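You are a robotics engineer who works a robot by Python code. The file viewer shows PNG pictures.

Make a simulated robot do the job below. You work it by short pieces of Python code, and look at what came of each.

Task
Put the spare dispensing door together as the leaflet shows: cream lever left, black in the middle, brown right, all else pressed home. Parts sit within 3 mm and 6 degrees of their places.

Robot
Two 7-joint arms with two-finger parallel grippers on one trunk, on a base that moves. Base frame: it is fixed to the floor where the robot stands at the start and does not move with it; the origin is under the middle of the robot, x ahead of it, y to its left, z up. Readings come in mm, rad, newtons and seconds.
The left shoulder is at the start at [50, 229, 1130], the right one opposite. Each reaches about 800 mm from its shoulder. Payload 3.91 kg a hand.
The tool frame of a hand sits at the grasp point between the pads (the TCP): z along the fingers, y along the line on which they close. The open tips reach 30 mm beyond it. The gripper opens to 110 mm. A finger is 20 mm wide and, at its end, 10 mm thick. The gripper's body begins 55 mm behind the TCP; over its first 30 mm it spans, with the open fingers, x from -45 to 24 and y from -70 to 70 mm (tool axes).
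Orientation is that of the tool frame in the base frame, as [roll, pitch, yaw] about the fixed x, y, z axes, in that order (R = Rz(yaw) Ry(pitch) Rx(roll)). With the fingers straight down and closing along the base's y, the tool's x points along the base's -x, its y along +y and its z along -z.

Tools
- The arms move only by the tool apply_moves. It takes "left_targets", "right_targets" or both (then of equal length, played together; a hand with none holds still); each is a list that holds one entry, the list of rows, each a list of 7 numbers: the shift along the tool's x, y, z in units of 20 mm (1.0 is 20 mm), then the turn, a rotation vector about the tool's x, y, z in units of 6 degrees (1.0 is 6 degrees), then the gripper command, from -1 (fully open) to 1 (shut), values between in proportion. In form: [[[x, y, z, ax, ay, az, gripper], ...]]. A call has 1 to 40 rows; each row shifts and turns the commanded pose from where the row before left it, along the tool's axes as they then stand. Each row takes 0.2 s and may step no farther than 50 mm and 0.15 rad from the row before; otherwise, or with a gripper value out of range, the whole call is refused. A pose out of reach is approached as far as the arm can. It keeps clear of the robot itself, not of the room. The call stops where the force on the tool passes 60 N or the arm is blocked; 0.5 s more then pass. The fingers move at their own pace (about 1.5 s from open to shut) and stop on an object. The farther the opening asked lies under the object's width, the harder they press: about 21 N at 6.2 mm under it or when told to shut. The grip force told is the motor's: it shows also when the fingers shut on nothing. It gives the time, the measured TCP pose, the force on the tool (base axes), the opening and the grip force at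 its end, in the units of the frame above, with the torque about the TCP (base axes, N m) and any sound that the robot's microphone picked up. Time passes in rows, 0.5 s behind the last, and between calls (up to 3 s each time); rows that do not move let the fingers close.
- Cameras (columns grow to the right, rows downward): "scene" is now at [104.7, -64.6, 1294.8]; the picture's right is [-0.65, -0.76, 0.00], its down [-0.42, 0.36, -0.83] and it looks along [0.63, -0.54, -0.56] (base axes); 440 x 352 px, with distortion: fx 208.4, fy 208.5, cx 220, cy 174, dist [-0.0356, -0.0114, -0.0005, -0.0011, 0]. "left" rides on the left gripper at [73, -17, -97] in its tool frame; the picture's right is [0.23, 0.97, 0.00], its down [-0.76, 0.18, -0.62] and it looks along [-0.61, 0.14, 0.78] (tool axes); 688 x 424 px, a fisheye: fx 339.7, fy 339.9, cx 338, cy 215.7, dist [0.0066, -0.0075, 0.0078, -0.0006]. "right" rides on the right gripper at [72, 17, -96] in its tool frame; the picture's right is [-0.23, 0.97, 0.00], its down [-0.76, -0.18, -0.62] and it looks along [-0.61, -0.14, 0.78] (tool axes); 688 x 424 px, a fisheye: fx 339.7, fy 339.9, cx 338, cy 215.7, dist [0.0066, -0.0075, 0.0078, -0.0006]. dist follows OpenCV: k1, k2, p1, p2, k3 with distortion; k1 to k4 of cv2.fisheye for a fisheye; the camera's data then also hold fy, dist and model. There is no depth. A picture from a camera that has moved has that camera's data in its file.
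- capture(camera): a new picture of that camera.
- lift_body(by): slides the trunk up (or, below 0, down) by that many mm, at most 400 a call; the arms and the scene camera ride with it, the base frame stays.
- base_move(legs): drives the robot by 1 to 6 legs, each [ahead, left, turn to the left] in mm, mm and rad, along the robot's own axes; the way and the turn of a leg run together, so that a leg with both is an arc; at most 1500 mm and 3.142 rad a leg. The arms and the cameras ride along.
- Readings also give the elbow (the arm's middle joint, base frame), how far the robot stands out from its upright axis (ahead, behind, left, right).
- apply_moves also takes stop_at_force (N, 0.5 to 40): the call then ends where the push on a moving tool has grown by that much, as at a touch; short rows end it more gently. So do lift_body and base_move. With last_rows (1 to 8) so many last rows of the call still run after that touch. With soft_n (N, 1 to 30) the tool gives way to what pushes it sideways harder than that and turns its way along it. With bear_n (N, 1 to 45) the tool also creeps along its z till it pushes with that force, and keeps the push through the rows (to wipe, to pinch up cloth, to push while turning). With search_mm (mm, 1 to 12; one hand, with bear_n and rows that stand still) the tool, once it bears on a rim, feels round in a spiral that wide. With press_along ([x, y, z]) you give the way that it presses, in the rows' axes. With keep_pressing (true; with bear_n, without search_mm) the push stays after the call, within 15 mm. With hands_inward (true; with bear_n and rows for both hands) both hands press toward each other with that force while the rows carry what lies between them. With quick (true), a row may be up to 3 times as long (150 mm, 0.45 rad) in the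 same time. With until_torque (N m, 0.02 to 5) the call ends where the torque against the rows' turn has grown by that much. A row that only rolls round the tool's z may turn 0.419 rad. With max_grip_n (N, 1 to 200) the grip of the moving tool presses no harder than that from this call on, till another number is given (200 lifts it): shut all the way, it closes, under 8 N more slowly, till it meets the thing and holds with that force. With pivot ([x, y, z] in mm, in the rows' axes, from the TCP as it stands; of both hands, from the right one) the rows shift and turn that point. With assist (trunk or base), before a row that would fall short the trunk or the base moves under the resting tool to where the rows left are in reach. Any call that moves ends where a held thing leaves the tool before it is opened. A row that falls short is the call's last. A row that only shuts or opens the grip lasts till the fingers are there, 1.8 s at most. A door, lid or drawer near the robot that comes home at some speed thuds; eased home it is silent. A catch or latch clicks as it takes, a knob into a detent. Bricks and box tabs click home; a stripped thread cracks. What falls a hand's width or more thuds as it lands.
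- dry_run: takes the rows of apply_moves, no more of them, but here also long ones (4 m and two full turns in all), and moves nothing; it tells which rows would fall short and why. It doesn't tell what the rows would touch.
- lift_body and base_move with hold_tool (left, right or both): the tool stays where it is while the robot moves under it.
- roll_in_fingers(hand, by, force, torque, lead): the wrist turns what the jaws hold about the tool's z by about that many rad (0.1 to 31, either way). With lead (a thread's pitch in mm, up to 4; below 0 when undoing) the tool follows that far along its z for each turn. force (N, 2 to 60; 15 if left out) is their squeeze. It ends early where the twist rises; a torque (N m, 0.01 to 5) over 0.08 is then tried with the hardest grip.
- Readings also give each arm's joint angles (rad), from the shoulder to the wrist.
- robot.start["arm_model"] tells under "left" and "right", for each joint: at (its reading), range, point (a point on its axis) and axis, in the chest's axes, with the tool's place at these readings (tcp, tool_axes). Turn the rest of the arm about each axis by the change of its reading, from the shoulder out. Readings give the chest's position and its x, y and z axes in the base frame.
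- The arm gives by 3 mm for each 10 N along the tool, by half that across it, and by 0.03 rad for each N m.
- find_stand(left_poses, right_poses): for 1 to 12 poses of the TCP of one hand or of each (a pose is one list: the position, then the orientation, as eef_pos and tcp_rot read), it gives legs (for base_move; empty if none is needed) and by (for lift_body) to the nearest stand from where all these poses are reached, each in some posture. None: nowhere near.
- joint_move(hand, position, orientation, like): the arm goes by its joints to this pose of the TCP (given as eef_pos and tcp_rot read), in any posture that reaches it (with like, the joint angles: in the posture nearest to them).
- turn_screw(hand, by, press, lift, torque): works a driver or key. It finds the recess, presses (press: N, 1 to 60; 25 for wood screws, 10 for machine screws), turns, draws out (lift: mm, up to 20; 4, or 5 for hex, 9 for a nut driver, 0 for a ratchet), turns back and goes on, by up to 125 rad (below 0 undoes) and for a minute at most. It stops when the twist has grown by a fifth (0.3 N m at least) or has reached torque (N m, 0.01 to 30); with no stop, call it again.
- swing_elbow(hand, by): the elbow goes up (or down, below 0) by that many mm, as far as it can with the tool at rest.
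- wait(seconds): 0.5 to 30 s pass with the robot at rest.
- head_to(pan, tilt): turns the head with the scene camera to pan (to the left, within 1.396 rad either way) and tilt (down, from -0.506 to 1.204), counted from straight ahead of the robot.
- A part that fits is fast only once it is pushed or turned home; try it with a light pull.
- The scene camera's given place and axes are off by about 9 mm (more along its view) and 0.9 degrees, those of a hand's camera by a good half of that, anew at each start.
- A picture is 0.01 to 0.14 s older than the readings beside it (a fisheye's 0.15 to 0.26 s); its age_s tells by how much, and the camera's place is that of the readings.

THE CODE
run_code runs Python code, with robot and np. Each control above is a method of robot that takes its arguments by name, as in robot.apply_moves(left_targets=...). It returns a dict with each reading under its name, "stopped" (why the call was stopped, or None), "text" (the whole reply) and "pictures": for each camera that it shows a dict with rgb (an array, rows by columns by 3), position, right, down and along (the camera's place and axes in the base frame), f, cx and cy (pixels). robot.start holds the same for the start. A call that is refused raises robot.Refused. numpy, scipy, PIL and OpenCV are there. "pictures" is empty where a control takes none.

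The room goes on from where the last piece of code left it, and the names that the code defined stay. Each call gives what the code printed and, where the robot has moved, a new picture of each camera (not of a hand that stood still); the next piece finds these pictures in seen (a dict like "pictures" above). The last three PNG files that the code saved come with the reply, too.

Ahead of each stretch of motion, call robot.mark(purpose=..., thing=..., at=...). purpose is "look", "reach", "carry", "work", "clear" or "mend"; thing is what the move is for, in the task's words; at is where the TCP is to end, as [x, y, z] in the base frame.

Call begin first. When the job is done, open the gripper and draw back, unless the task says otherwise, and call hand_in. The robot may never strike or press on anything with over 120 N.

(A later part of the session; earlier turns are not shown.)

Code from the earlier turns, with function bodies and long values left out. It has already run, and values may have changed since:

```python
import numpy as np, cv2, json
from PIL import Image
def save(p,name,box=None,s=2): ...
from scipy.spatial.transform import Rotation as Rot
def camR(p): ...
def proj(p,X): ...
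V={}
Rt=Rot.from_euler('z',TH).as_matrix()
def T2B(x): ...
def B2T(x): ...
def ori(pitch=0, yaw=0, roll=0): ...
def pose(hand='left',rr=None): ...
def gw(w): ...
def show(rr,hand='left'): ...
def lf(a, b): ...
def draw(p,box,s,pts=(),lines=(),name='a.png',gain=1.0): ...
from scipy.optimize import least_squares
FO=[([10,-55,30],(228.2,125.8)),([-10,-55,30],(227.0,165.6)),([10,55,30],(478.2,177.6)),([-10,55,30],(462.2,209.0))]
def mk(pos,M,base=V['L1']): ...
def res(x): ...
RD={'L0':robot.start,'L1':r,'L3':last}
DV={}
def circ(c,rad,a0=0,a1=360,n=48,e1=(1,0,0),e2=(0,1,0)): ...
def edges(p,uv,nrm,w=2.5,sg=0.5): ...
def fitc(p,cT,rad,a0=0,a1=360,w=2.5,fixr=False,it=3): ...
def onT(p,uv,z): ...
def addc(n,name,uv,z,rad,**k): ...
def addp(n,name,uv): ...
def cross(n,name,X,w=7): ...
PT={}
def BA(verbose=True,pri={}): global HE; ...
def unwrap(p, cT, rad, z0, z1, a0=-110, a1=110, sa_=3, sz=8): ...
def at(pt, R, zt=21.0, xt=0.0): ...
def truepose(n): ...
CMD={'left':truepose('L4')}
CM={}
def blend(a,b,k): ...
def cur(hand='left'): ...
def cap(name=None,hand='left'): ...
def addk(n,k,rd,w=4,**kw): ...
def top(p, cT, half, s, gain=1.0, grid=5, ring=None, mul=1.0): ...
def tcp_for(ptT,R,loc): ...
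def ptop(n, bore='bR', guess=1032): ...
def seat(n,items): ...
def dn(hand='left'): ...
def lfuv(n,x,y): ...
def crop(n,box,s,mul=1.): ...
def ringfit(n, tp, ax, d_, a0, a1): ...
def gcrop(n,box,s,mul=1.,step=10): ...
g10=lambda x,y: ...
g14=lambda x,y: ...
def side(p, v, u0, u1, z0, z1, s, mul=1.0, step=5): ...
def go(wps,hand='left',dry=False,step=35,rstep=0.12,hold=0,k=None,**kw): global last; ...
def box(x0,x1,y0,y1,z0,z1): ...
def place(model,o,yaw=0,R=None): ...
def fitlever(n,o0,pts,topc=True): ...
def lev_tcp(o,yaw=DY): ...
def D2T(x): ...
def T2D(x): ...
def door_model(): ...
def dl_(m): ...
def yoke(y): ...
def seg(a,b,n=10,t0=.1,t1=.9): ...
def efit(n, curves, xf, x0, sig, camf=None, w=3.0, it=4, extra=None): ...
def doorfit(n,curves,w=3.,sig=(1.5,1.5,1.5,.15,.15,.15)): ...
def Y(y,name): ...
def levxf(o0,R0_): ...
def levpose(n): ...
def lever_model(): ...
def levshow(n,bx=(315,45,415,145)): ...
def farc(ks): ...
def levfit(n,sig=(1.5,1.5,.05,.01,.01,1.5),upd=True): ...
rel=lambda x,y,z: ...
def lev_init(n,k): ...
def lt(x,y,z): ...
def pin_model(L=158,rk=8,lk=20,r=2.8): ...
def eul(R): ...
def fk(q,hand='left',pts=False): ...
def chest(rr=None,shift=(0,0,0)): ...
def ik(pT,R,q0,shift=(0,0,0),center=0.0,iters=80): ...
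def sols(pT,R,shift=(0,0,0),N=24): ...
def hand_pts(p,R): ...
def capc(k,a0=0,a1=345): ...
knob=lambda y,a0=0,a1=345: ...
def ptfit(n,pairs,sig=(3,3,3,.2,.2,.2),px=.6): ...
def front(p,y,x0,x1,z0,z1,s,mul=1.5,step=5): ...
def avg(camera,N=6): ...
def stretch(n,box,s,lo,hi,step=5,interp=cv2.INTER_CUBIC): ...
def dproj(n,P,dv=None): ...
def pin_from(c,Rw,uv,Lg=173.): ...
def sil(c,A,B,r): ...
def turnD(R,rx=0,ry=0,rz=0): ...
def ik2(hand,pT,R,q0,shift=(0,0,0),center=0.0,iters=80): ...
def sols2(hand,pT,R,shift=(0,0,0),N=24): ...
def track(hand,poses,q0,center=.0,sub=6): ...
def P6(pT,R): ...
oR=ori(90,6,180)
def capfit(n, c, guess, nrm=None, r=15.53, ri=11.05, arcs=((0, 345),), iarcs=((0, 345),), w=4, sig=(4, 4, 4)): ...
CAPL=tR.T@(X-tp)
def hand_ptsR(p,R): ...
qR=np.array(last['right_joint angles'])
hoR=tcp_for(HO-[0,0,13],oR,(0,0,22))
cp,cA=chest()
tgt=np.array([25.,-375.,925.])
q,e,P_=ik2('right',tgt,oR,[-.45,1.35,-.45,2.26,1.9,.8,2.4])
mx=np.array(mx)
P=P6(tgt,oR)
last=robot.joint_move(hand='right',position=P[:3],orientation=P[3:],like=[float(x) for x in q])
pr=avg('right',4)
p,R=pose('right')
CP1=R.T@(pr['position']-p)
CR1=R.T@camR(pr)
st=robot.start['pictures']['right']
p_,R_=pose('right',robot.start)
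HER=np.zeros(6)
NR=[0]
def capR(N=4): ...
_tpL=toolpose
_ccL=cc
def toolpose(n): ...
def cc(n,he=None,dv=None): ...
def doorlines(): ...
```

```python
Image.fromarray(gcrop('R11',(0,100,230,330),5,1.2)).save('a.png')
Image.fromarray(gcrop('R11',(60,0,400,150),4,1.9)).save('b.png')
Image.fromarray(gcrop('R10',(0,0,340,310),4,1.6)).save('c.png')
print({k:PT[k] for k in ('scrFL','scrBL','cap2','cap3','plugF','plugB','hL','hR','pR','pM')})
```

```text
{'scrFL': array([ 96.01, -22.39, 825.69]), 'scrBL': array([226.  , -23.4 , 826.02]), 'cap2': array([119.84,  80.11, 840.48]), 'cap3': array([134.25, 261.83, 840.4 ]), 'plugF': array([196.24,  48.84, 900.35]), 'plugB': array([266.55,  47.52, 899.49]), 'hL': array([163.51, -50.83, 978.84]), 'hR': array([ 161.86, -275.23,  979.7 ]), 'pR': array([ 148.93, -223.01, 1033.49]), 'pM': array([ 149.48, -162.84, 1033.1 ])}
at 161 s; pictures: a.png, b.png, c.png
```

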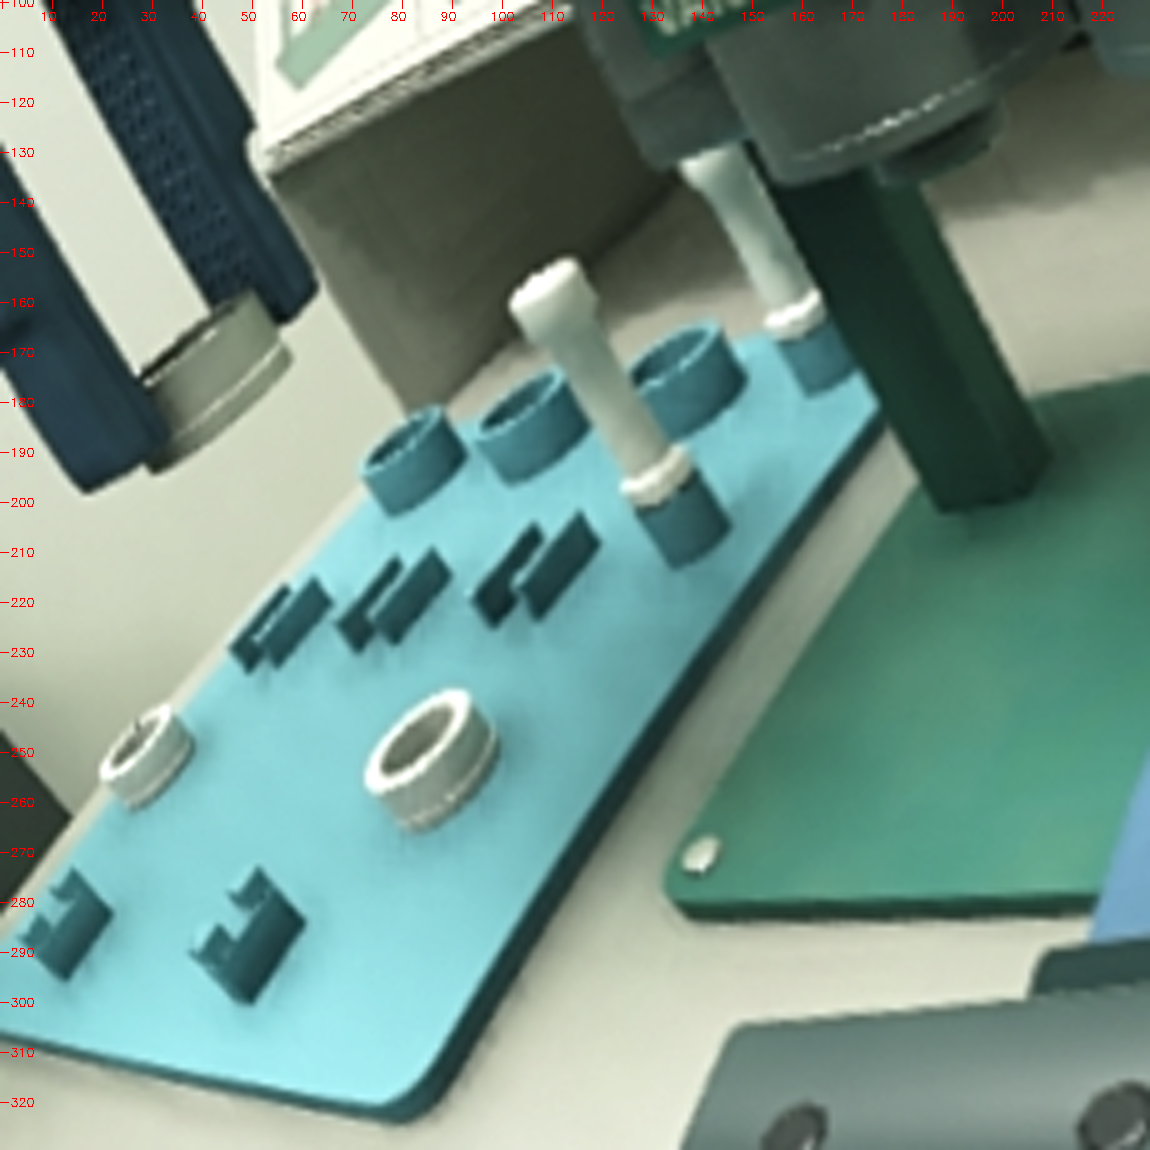

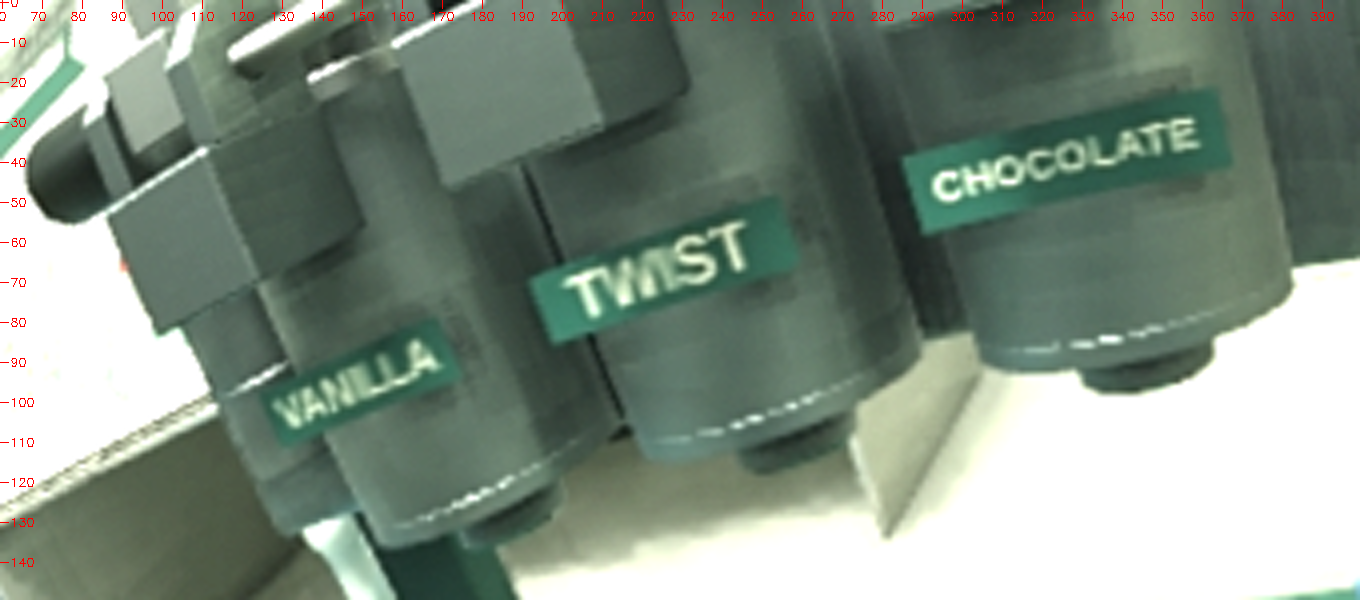

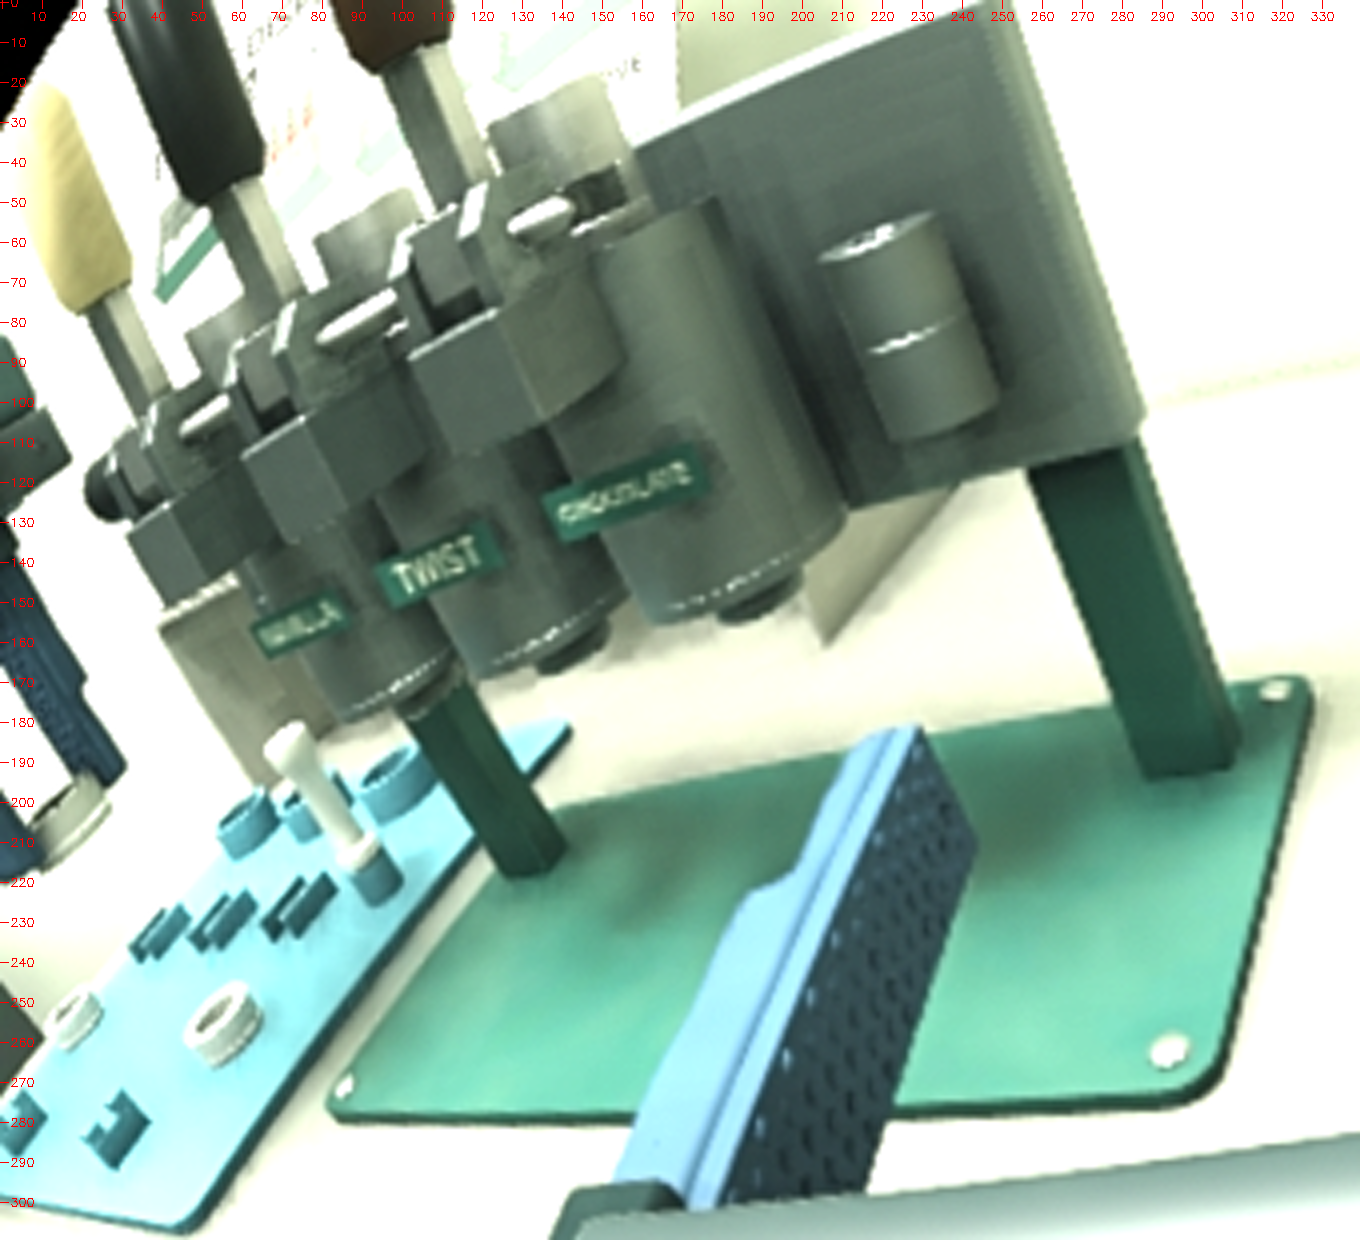

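```python
print(FO)
Image.fromarray(np.hstack([gcrop('R11',(255,150,315,220),9,1.2,5),gcrop('R11',(385,125,445,195),9,1.2,5)])).save('a.png')
Image.fromarray(np.hstack([gcrop('R10',(200,165,260,235),9,1.2,5),gcrop('R10',(445,115,505,185),9,1.2,5)])).save('b.png')
```

```text
[([10, -55, 30], (228.2, 125.8)), ([-10, -55, 30], (227.0, 165.6)), ([10, 55, 30], (478.2, 177.6)), ([-10, 55, 30], (462.2, 209.0))]
at 161 s; pictures: a.png, b.png
```

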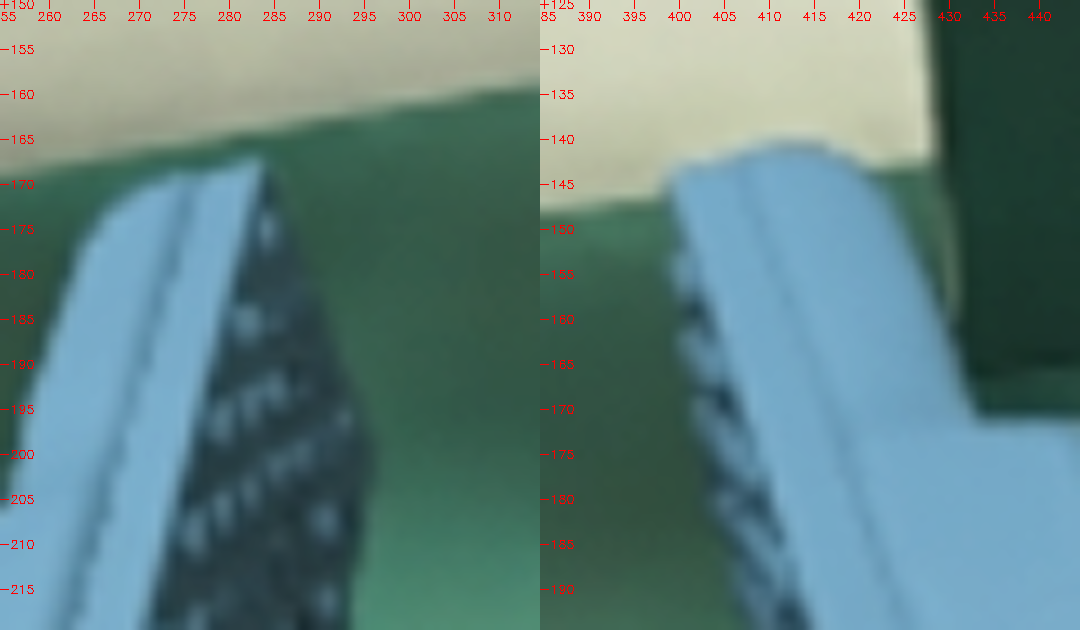

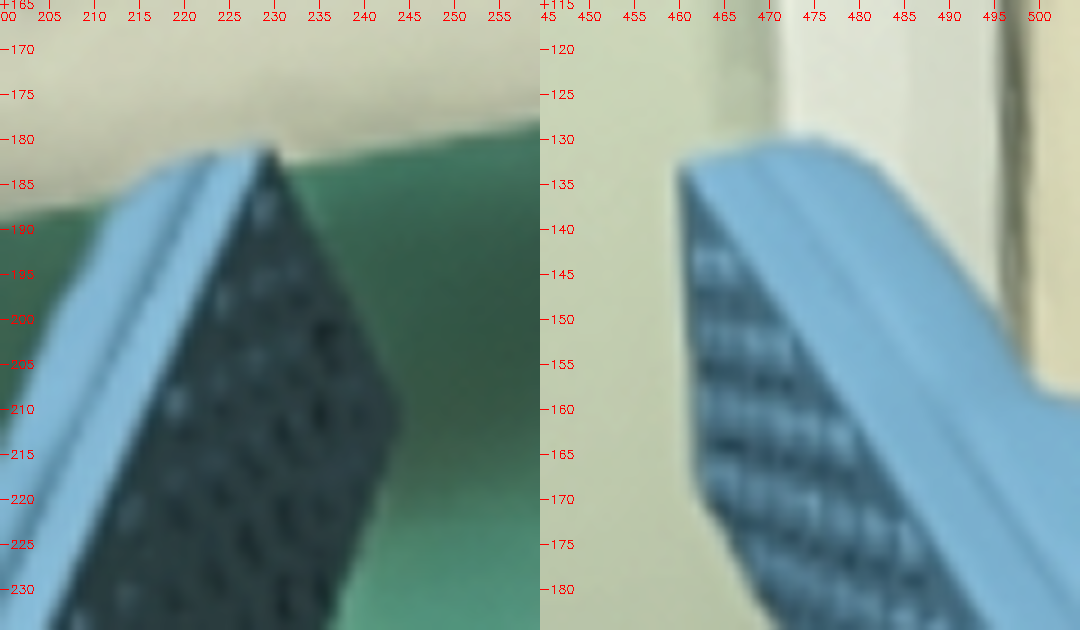

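```python
FOR=[([10,-55,30],(229.3,180.6)),([-10,-55,30],(244.2,210.8)),([10,55,30],(460,132.8)),([-10,55,30],(462.2,169)),([10,-26.1,30],(283.9,166.8)),([-10,-26.1,30],(296.5,200)),([10,26.1,30],(398.3,144.2))]
D_=lambda *a:D2T(np.array(a,float))
RO={'R11':[(PT['scrFL'],(139.7,270.5)),(PT['cap2'],(83.3,248.)),(PT['cap3'],(27.3,248.3)),(PT['plugF'],(108.3,157)),
  (D_(-49,72,0),(86,52.5)),(D_(-49,48,0),(111.5,36)),(D_(-49,48,-22),(123.5,69)),(D_(-49,72,-22),(99,83)),(D_(-49,12,0),(157.5,11.5)),(D_(-49,12,-22),(172,46.5)),(D_(-49,-12,-22),(210,30.5)),('scrFR',(495,242))],
 'R10':[(PT['scrFL'],(85.3,271)),(PT['cap2'],(53.3,252.8)),(PT['cap3'],(17,252)),(PT['plugF'],(70.5,183.3)),(PT['hR'],(218.7,58.5)),
  (D_(-49,-48,0),(101.5,89)),(D_(-49,-72,0),(123.5,76.5)),(D_(-49,-72,-22),(134.5,105)),(D_(-49,-48,-22),(112,116.5)),(D_(-49,12,0),(60,114)),(D_(-49,-12,0),(77,103)),(D_(-49,-12,-22),(87,127.5)),(D_(-49,12,-22),(69,137)),(D_(-49,72,0),(31.3,134)),(D_(-49,72,-22),(40,152)),('scrFR',(291.5,262)),('scrBR',(318,171.5))]}
def BAR():
    global HER,OFR
    views=list(RO)
    def f(x,pr=False):
        he=x[:6]; of=x[6:12]; un={'scrFR':np.r_[x[12:14],825.8],'scrBR':np.r_[x[14:16],825.8]}; dv=x[16:].reshape(-1,6)
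        q=mk(CP1+he[:3],Rot.from_rotvec(np.radians(he[3:6])).as_matrix()@CR1,V['R10'])
        e=np.array([proj(q,A)-uv for A,uv in FOR]); out=[e.ravel()/.7,he[:3]/4,he[3:]/.4,of[:3]/4,of[3:]/.4,[(x[14]-x[12]-130)/.5]]
        if pr: print('fingers',e.round(1).tolist())
        for j,v in enumerate(views):
            c=cc(v,he,of+dv[j]); X=T2B([un[a] if isinstance(a,str) else a for a,b in RO[v]]); e=proj(c,X)-np.array([b for a,b in RO[v]])
            out+=[e.ravel()/.6,dv[j,:3]/1.,dv[j,3:]/.15]
            if pr: print(v,dv[j].round(2),e.round(1).tolist())
        return np.concatenate(out)
    s_=least_squares(f,np.r_[HER,np.zeros(6),94,-302,224,-303,np.zeros(6*len(views))],loss='soft_l1',f_scale=2); x=s_.x; f(x,True)
    HER=x[:6].copy(); OFR=x[6:12].copy()
    for j,v in enumerate(views): DV[v]=OFR+x[16+6*j:22+6*j]
    PT['scrFR']=np.r_[x[12:14],825.8]; PT['scrBR']=np.r_[x[14:16],825.8]
    print('HER',HER,'OFR',OFR,'T',OFR[:3]@Rt,'scr',x[12:16],'sd',np.sqrt(np.diag(np.linalg.inv(s_.jac.T@s_.jac)))[:12].round(2))
BAR()
draw(cc('R11'),(60,0,480,160),3,lines=doorlines(),name='a.png',gain=1.7)
```

```text
fingers [[-0.5, -0.9], [0.1, 0.7], [0.3, -0.4], [-0.3, 1.0], [0.5, -0.2], [0.8, 0.8], [-0.8, -0.9]]
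R11 [ 0.53  0.37  0.    0.05 -0.2  -0.08] [[0.3, 0.3], [-0.3, -0.7], [-0.3, -0.4], [0.4, -0.3], [-0.4, -0.4], [-0.9, -0.1], [1.3, 0.8], [0.5, 0.7], [-0.1, -2.3], [-0.2, 0.6], [0.0, 0.5], [-0.0, -0.4]]
R10 [-0.74 -0.33 -0.02 -0.01  0.14  0.09] [[0.7, 0.4], [-0.1, 0.1], [-0.6, -0.3], [-0.0, 1.1], [-0.7, -0.7], [-0.3, -0.4], [-1.1, 0.7], [0.8, 0.4], [1.9, -1.5], [-0.1, -0.7], [-2.3, 1.1], [-0.1, 0.5], [2.8, -1.2], [-0.9, -1.1], [1.3, 0.4], [-0.0, 0.0], [0.1, 1.3]]
HER [ 8.27 -1.12 -7.73  0.19  0.1   0.33] OFR [-3.1   0.65 -0.32  0.3  -0.33  0.07] T [-3.17  0.08 -0.32] scr [  94.28 -302.33  224.57 -303.16] sd [0.76 0.83 0.62 0.26 0.31 0.2  1.16 0.83 0.81 0.22 0.32 0.27]
at 161 s; pictures: a.png
```

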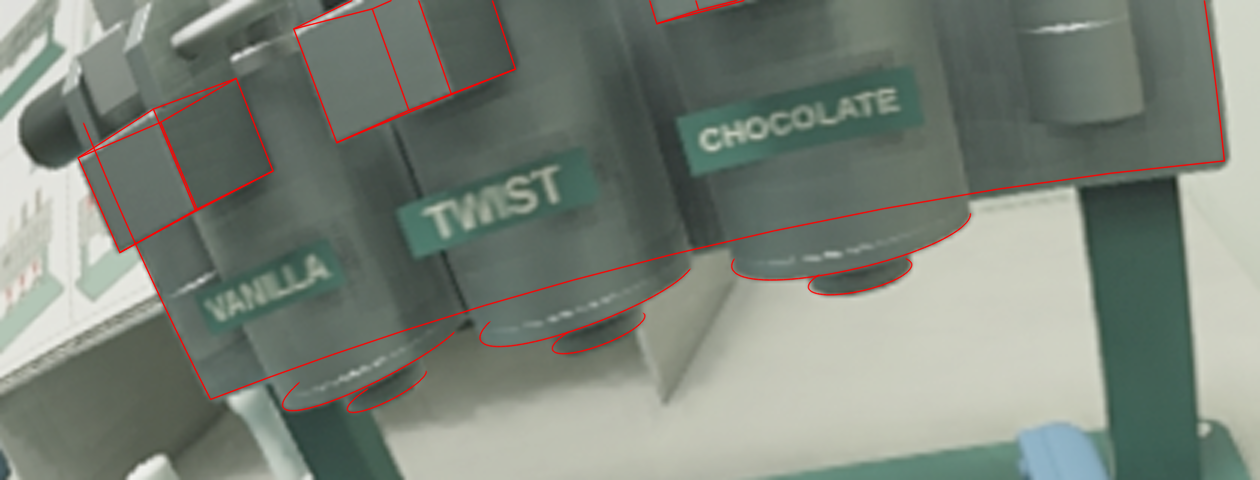

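```python
offR=-(OFR[:3]@Rt)
go([((58,-110,895),oR,None)],hand='right',step=32,hold=1)
r=capR()
go([((64,-30,893),oR,None),(hoR+offR,oR,None,18)],hand='right',step=30,hold=1)
r=capR(); print(last['right_joint angles'],B2T(last['right_elbow'])); show(last,'left')
n=cap(); CM.pop(n,None)
for m in ('R12','R13'): DV[m]=OFR.copy()
draw(cc('R12'),(0,0,688,330),2,lines=doorlines(),pts=[T2B(PT[k]) for k in ('scrFL','scrBL','scrFR','scrBR','cap2','cap3','plugF','plugB')],name='a.png',gain=1.4)
tp,tR=toolpose(n)
draw(cc('R13'),(0,0,688,330),2,lines=doorlines()+[circ(tp+tR@CAPL,15.5)],pts=[T2B(PT[k]) for k in ('scrFL','scrBL','scrFR','scrBR','cap2','cap3','plugF','plugB')],name='b.png',gain=1.4)
save(V[n],'c.png',s=2)
```

```text
t 162.6 stop: None | T [  57.38 -110.31  895.9 ] z [0.994, 0.105, -0.005] y [0.105, -0.994, -0.004] | F(T) [-0.55  0.21 -0.1 ] M [-0.03  0.01 -0.01] w 52.2 gf 0.0
   > right joints allow a turn about the tool's z of: [1.92, -4.712]
   err [-0.62 -0.31  0.9 ] [0.22 0.32 0.05] q [-0.072, 0.559, -0.826, 2.236, 2.037, 0.901, 1.342] 5 rows
R12 tool [  58.23 -109.93  895.74] cmd [  57.82 -110.09  895.27]
t 164.1 stop: None | T [ 66.74   6.35 893.8 ] z [0.995, 0.104, -0.004] y [0.104, -0.995, -0.004] | F(T) [ 0.33 -0.14  0.1 ] M [ 0.02 -0.05  0.01] w 52.2 gf 0.1
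   > right joints allow a turn about the tool's z of: [0.175, -5.061]
   err [0.45 0.73 0.48] [ 0.21  0.26 -0.01] q [0.075, 0.209, -1.016, 2.011, 1.95, 1.011, 1.222] 6 rows
R13 tool [ 67.23   6.65 893.68] cmd [ 66.42   5.83 893.46]
[0.075, 0.209, -1.016, 2.011, 1.95, 1.011, 1.222] [-263.83 -268.88  827.5 ]
t 164.1 stop: None | T [ 87.58   8.01 968.5 ] z [-0.002, -0.0, -1.0] y [0.997, 0.073, -0.002] | F(T) [ 0.09  0.63 -0.5 ] M [ 0.   -0.01 -0.01] w 29.6 gf 21.0
   > right joints allow a turn about the tool's z of: [0.175, -5.061]
L54 tool [ 87.6    7.98 968.76] cmd [ 86.2    7.36 968.58]
at 164 s; pictures: scene, right, a.png, b.png, c.png
```

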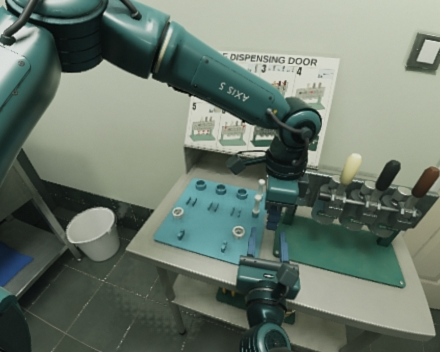

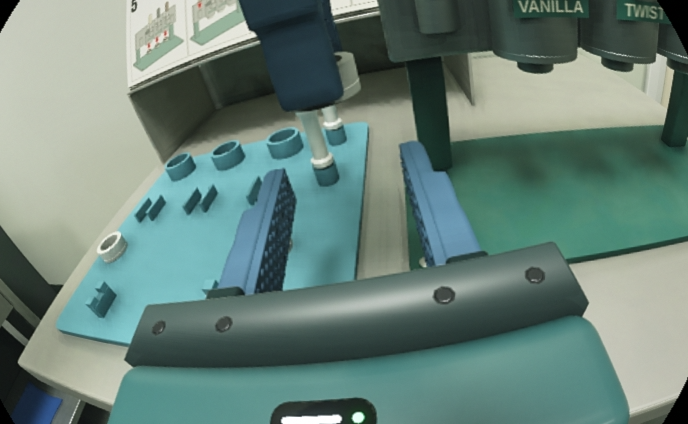

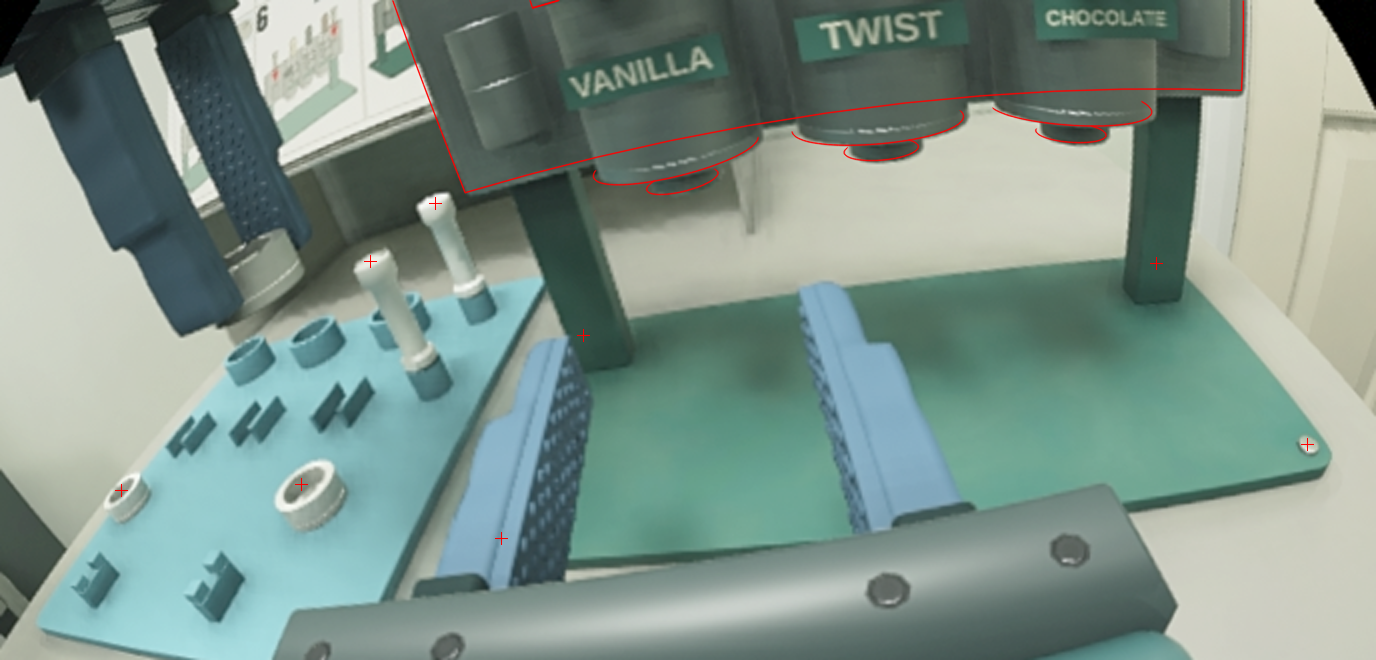

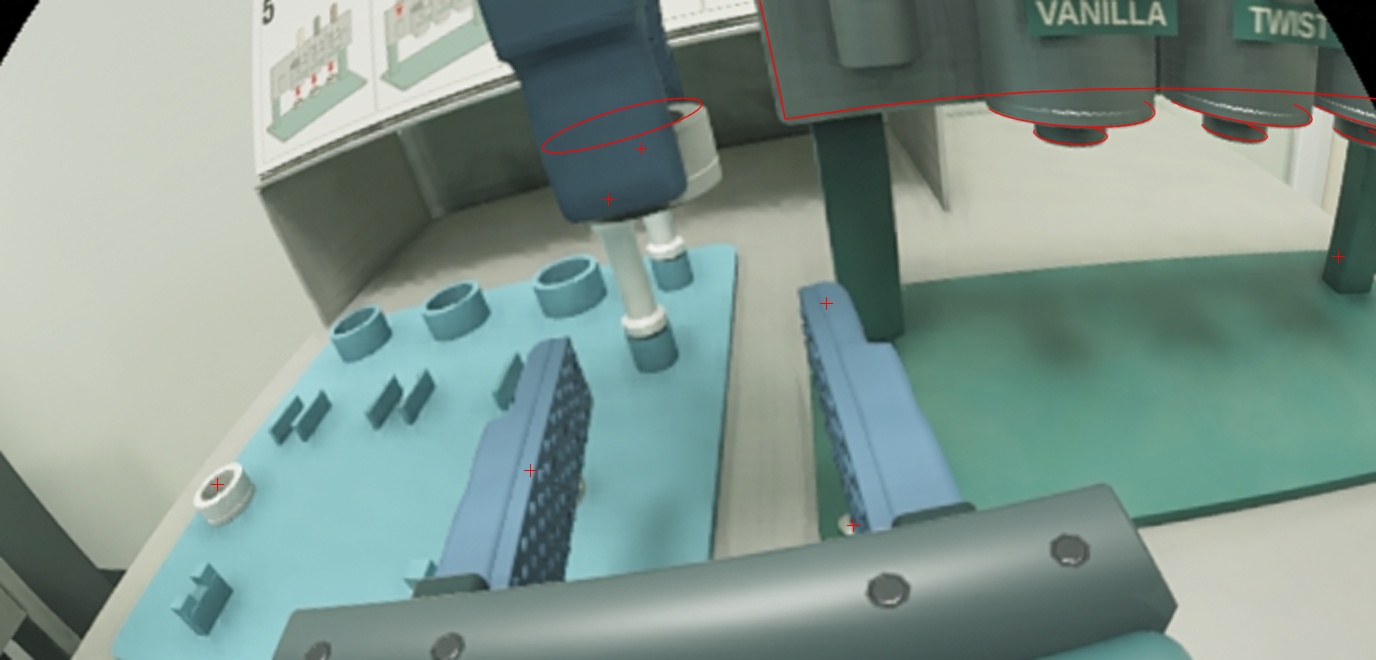

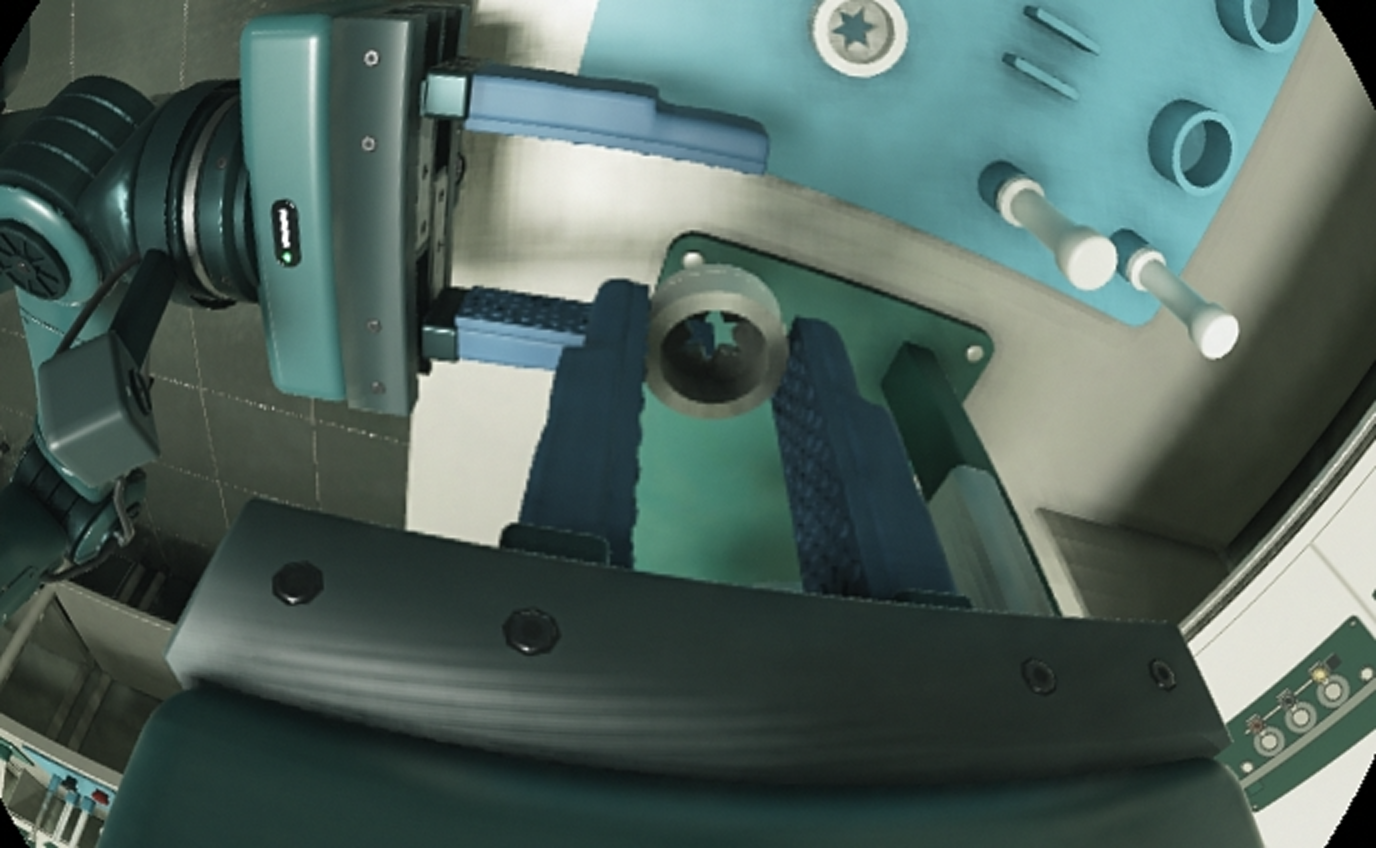

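```python
def fingR(p,R,w):
    return [p+np.array([[10,s*w/2,-50],[10,s*w/2,30],[-10,s*w/2,30],[-10,s*w/2,-50]])@R.T for s in (-1,1)]
def dens(L,k=8): return [np.vstack([seg(a,b,k,0,1) for a,b in zip(l[:-1],l[1:])]) for l in L]
def barrelfit(m,ys=(60,0,-60),sig=(1.5,1.5,1.5,.15,.15,.15),stub=True,w=3.,base=None,a=(110,250)):
    cv=[circ((0,y,-75),24.6,a[0],a[1],16) for y in ys]+([circ((0,y,-84),10.6,110,250,10) for y in ys] if stub else [])
    x0=DV.get(m,OFR) if base is None else base
    DV[m]=efit(m,cv,lambda x,A:T2B(D2T(A)),x0,sig,camf=lambda x:cc(m,dv=x),w=w)
V[n]=avg('left',4); seat(n,[('plugF',9,{}),('plugB',9,{})]) if False else None
ptfit(n,[(PT['scrFL'],(346.3,129.5)),(PT['scrBL'],(486.8,176.7)),(PT['plugF'],(544.7,130.3)),(PT['plugB'],(608,167)),(PT['cap2'],(429.7,15.7))],sig=(2,2,2,.15,.15,.15))
barrelfit('R13',ys=(60,0))
pR_,RR_=truepose('R13'); tp,tR=truepose(n)
print('right true',B2T(pR_),'left true',B2T(tp),'cap',B2T(tp+tR@CAPL),'cap in right tool',RR_.T@(tp+tR@CAPL-pR_))
draw(cc(n),(200,0,440,220),5,lines=dens(fingR(pR_,RR_,52.2))+[circ(tp+tR@CAPL,15.5)],name='a.png',gain=1.3)
draw(cc('R13'),(220,0,620,220),3,lines=doorlines()+dens(fingR(pR_,RR_,52.2))+[circ(tp+tR@CAPL-[0,0,z],15.5) for z in (0,12.5)],name='b.png',gain=1.4)
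```

```text
L54 dv [-0.27 -0.08  1.37  0.1   0.03 -0.07] res [ 0.   0.3 -0.3 -1.1  0.4  0.3 -0.3  0.4 -0.  -0.4]
R13 efit [-2.49  0.29 -0.15  0.21 -0.42  0.09] res [-0.3, -0.1, 0.4, 0.6]
right true [ 64.73   6.49 893.52] left true [ 88.76   8.47 970.31] cap [ 88.1    9.35 949.83] cap in right tool [56.21 -0.93 23.77]
at 164 s; pictures: a.png, b.png
```

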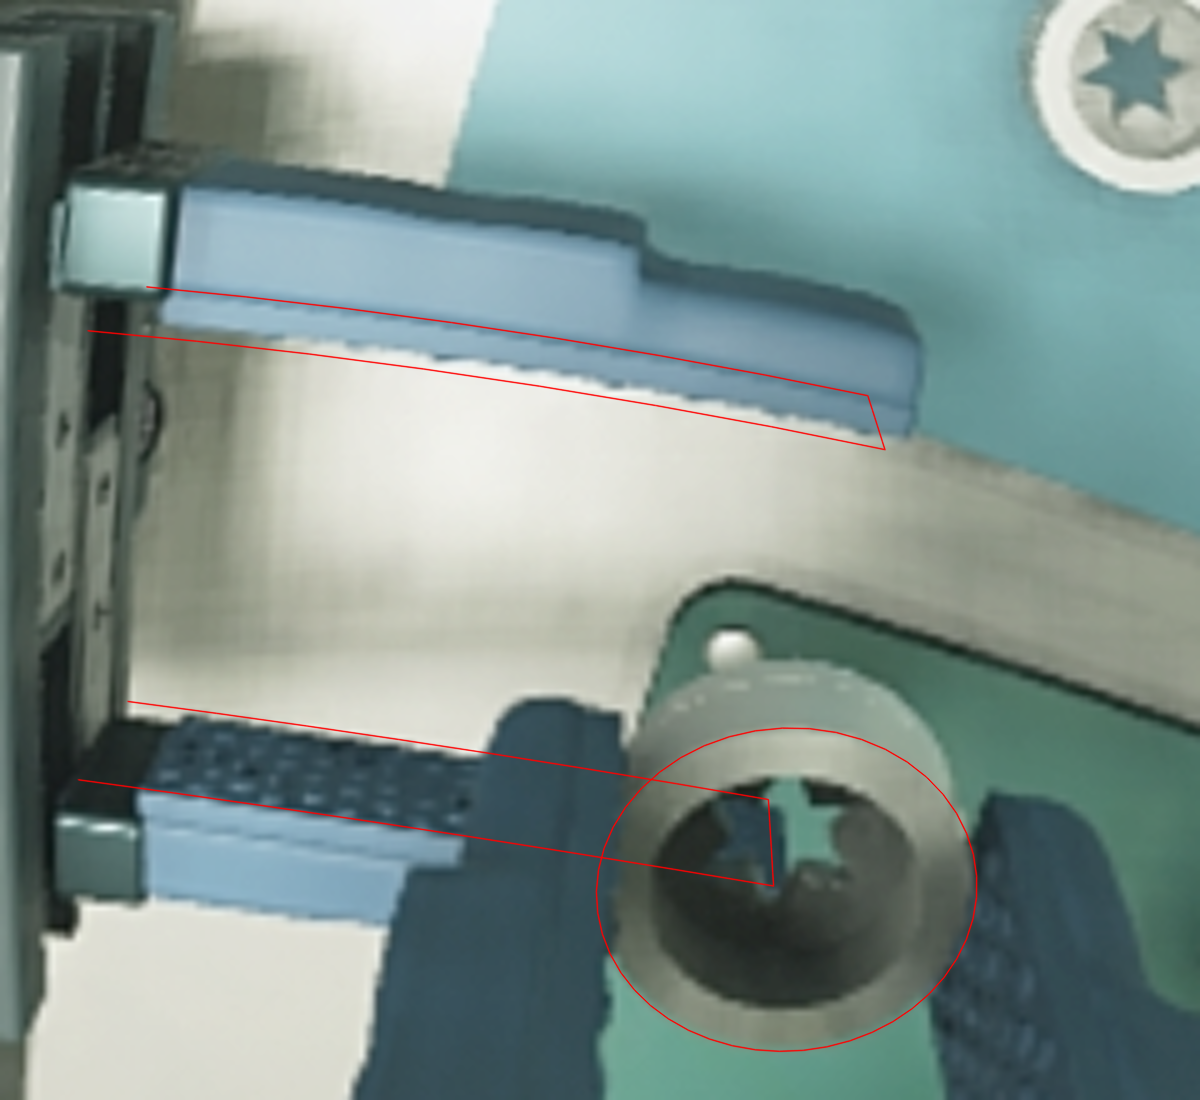

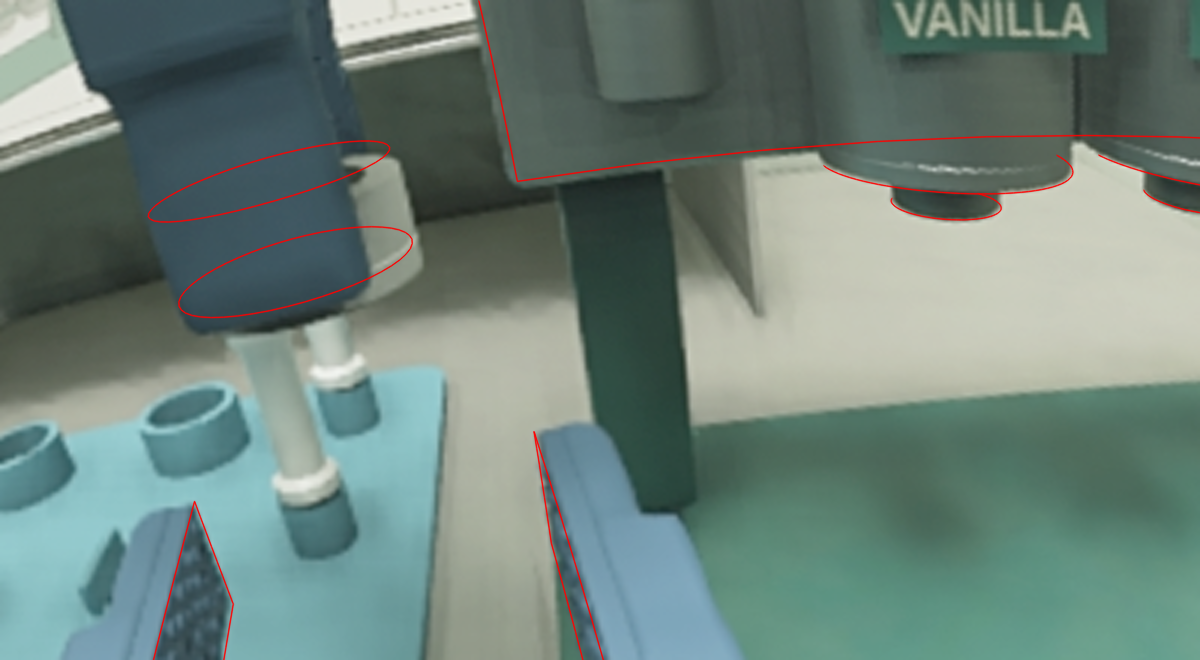

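```python
c0_=cur()
robot.mark(purpose='carry',thing='cap',at=T2B(c0_+[0,0,-41]).tolist())
wps=[(c0_+[0,0,-28],None,None,14),(c0_+[0,0,-41],None,None,6.6)]
go(wps,dry=True)
go(wps,k=0,hold=1)
n=cap(); CM.pop(n,None); V[n]=avg('left',4); r=capR(); DV[r]=DV['R13'].copy(); DV[n]=DV['L54'].copy()
pR_,RR_=truepose(r); tp,tR=truepose(n)
print('right true',B2T(pR_),'left true',B2T(tp),'cap',B2T(tp+tR@CAPL),'cap in right tool',RR_.T@(tp+tR@CAPL-pR_))
draw(cc(n),(200,40,440,260),5,lines=dens(fingR(pR_,RR_,52.2))+[circ(tp+tR@CAPL,15.5)],name='a.png',gain=1.3)
draw(cc(r),(250,80,450,240),6,lines=dens(fingR(pR_,RR_,52.2))+[circ(tp+tR@CAPL-[0,0,z],15.5) for z in (0,12.5)],name='b.png',gain=1.4)
```

```text
4 rows; every row is in reach
t 165.4 stop: None | T [ 86.42   8.81 926.9 ] z [-0.002, -0.0, -1.0] y [0.997, 0.073, -0.002] | F(T) [-0.93 -0.47  0.2 ] M [ 0.   -0.01 -0.01] w 29.6 gf 20.6
   > left joints allow a turn about the tool's z of: [5.934, -0.524]
   err [ 0.22  1.45 -0.68] [-0.    0.04  0.08] q [2.084, 0.058, -2.246, 1.62, -0.983, 0.993, 2.831] 5 rows
L55 tool [ 86.5    7.89 927.23] cmd [ 86.2    7.36 927.58]
R14 tool [ 67.33   6.66 893.83] cmd [ 66.42   5.83 893.46]
right true [ 64.83   6.5  893.68] left true [ 86.56   8.29 928.26] cap [ 85.88   9.14 907.78] cap in right tool [14.   -0.55 21.28]
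at 165 s; pictures: scene, left, a.png, b.png
```

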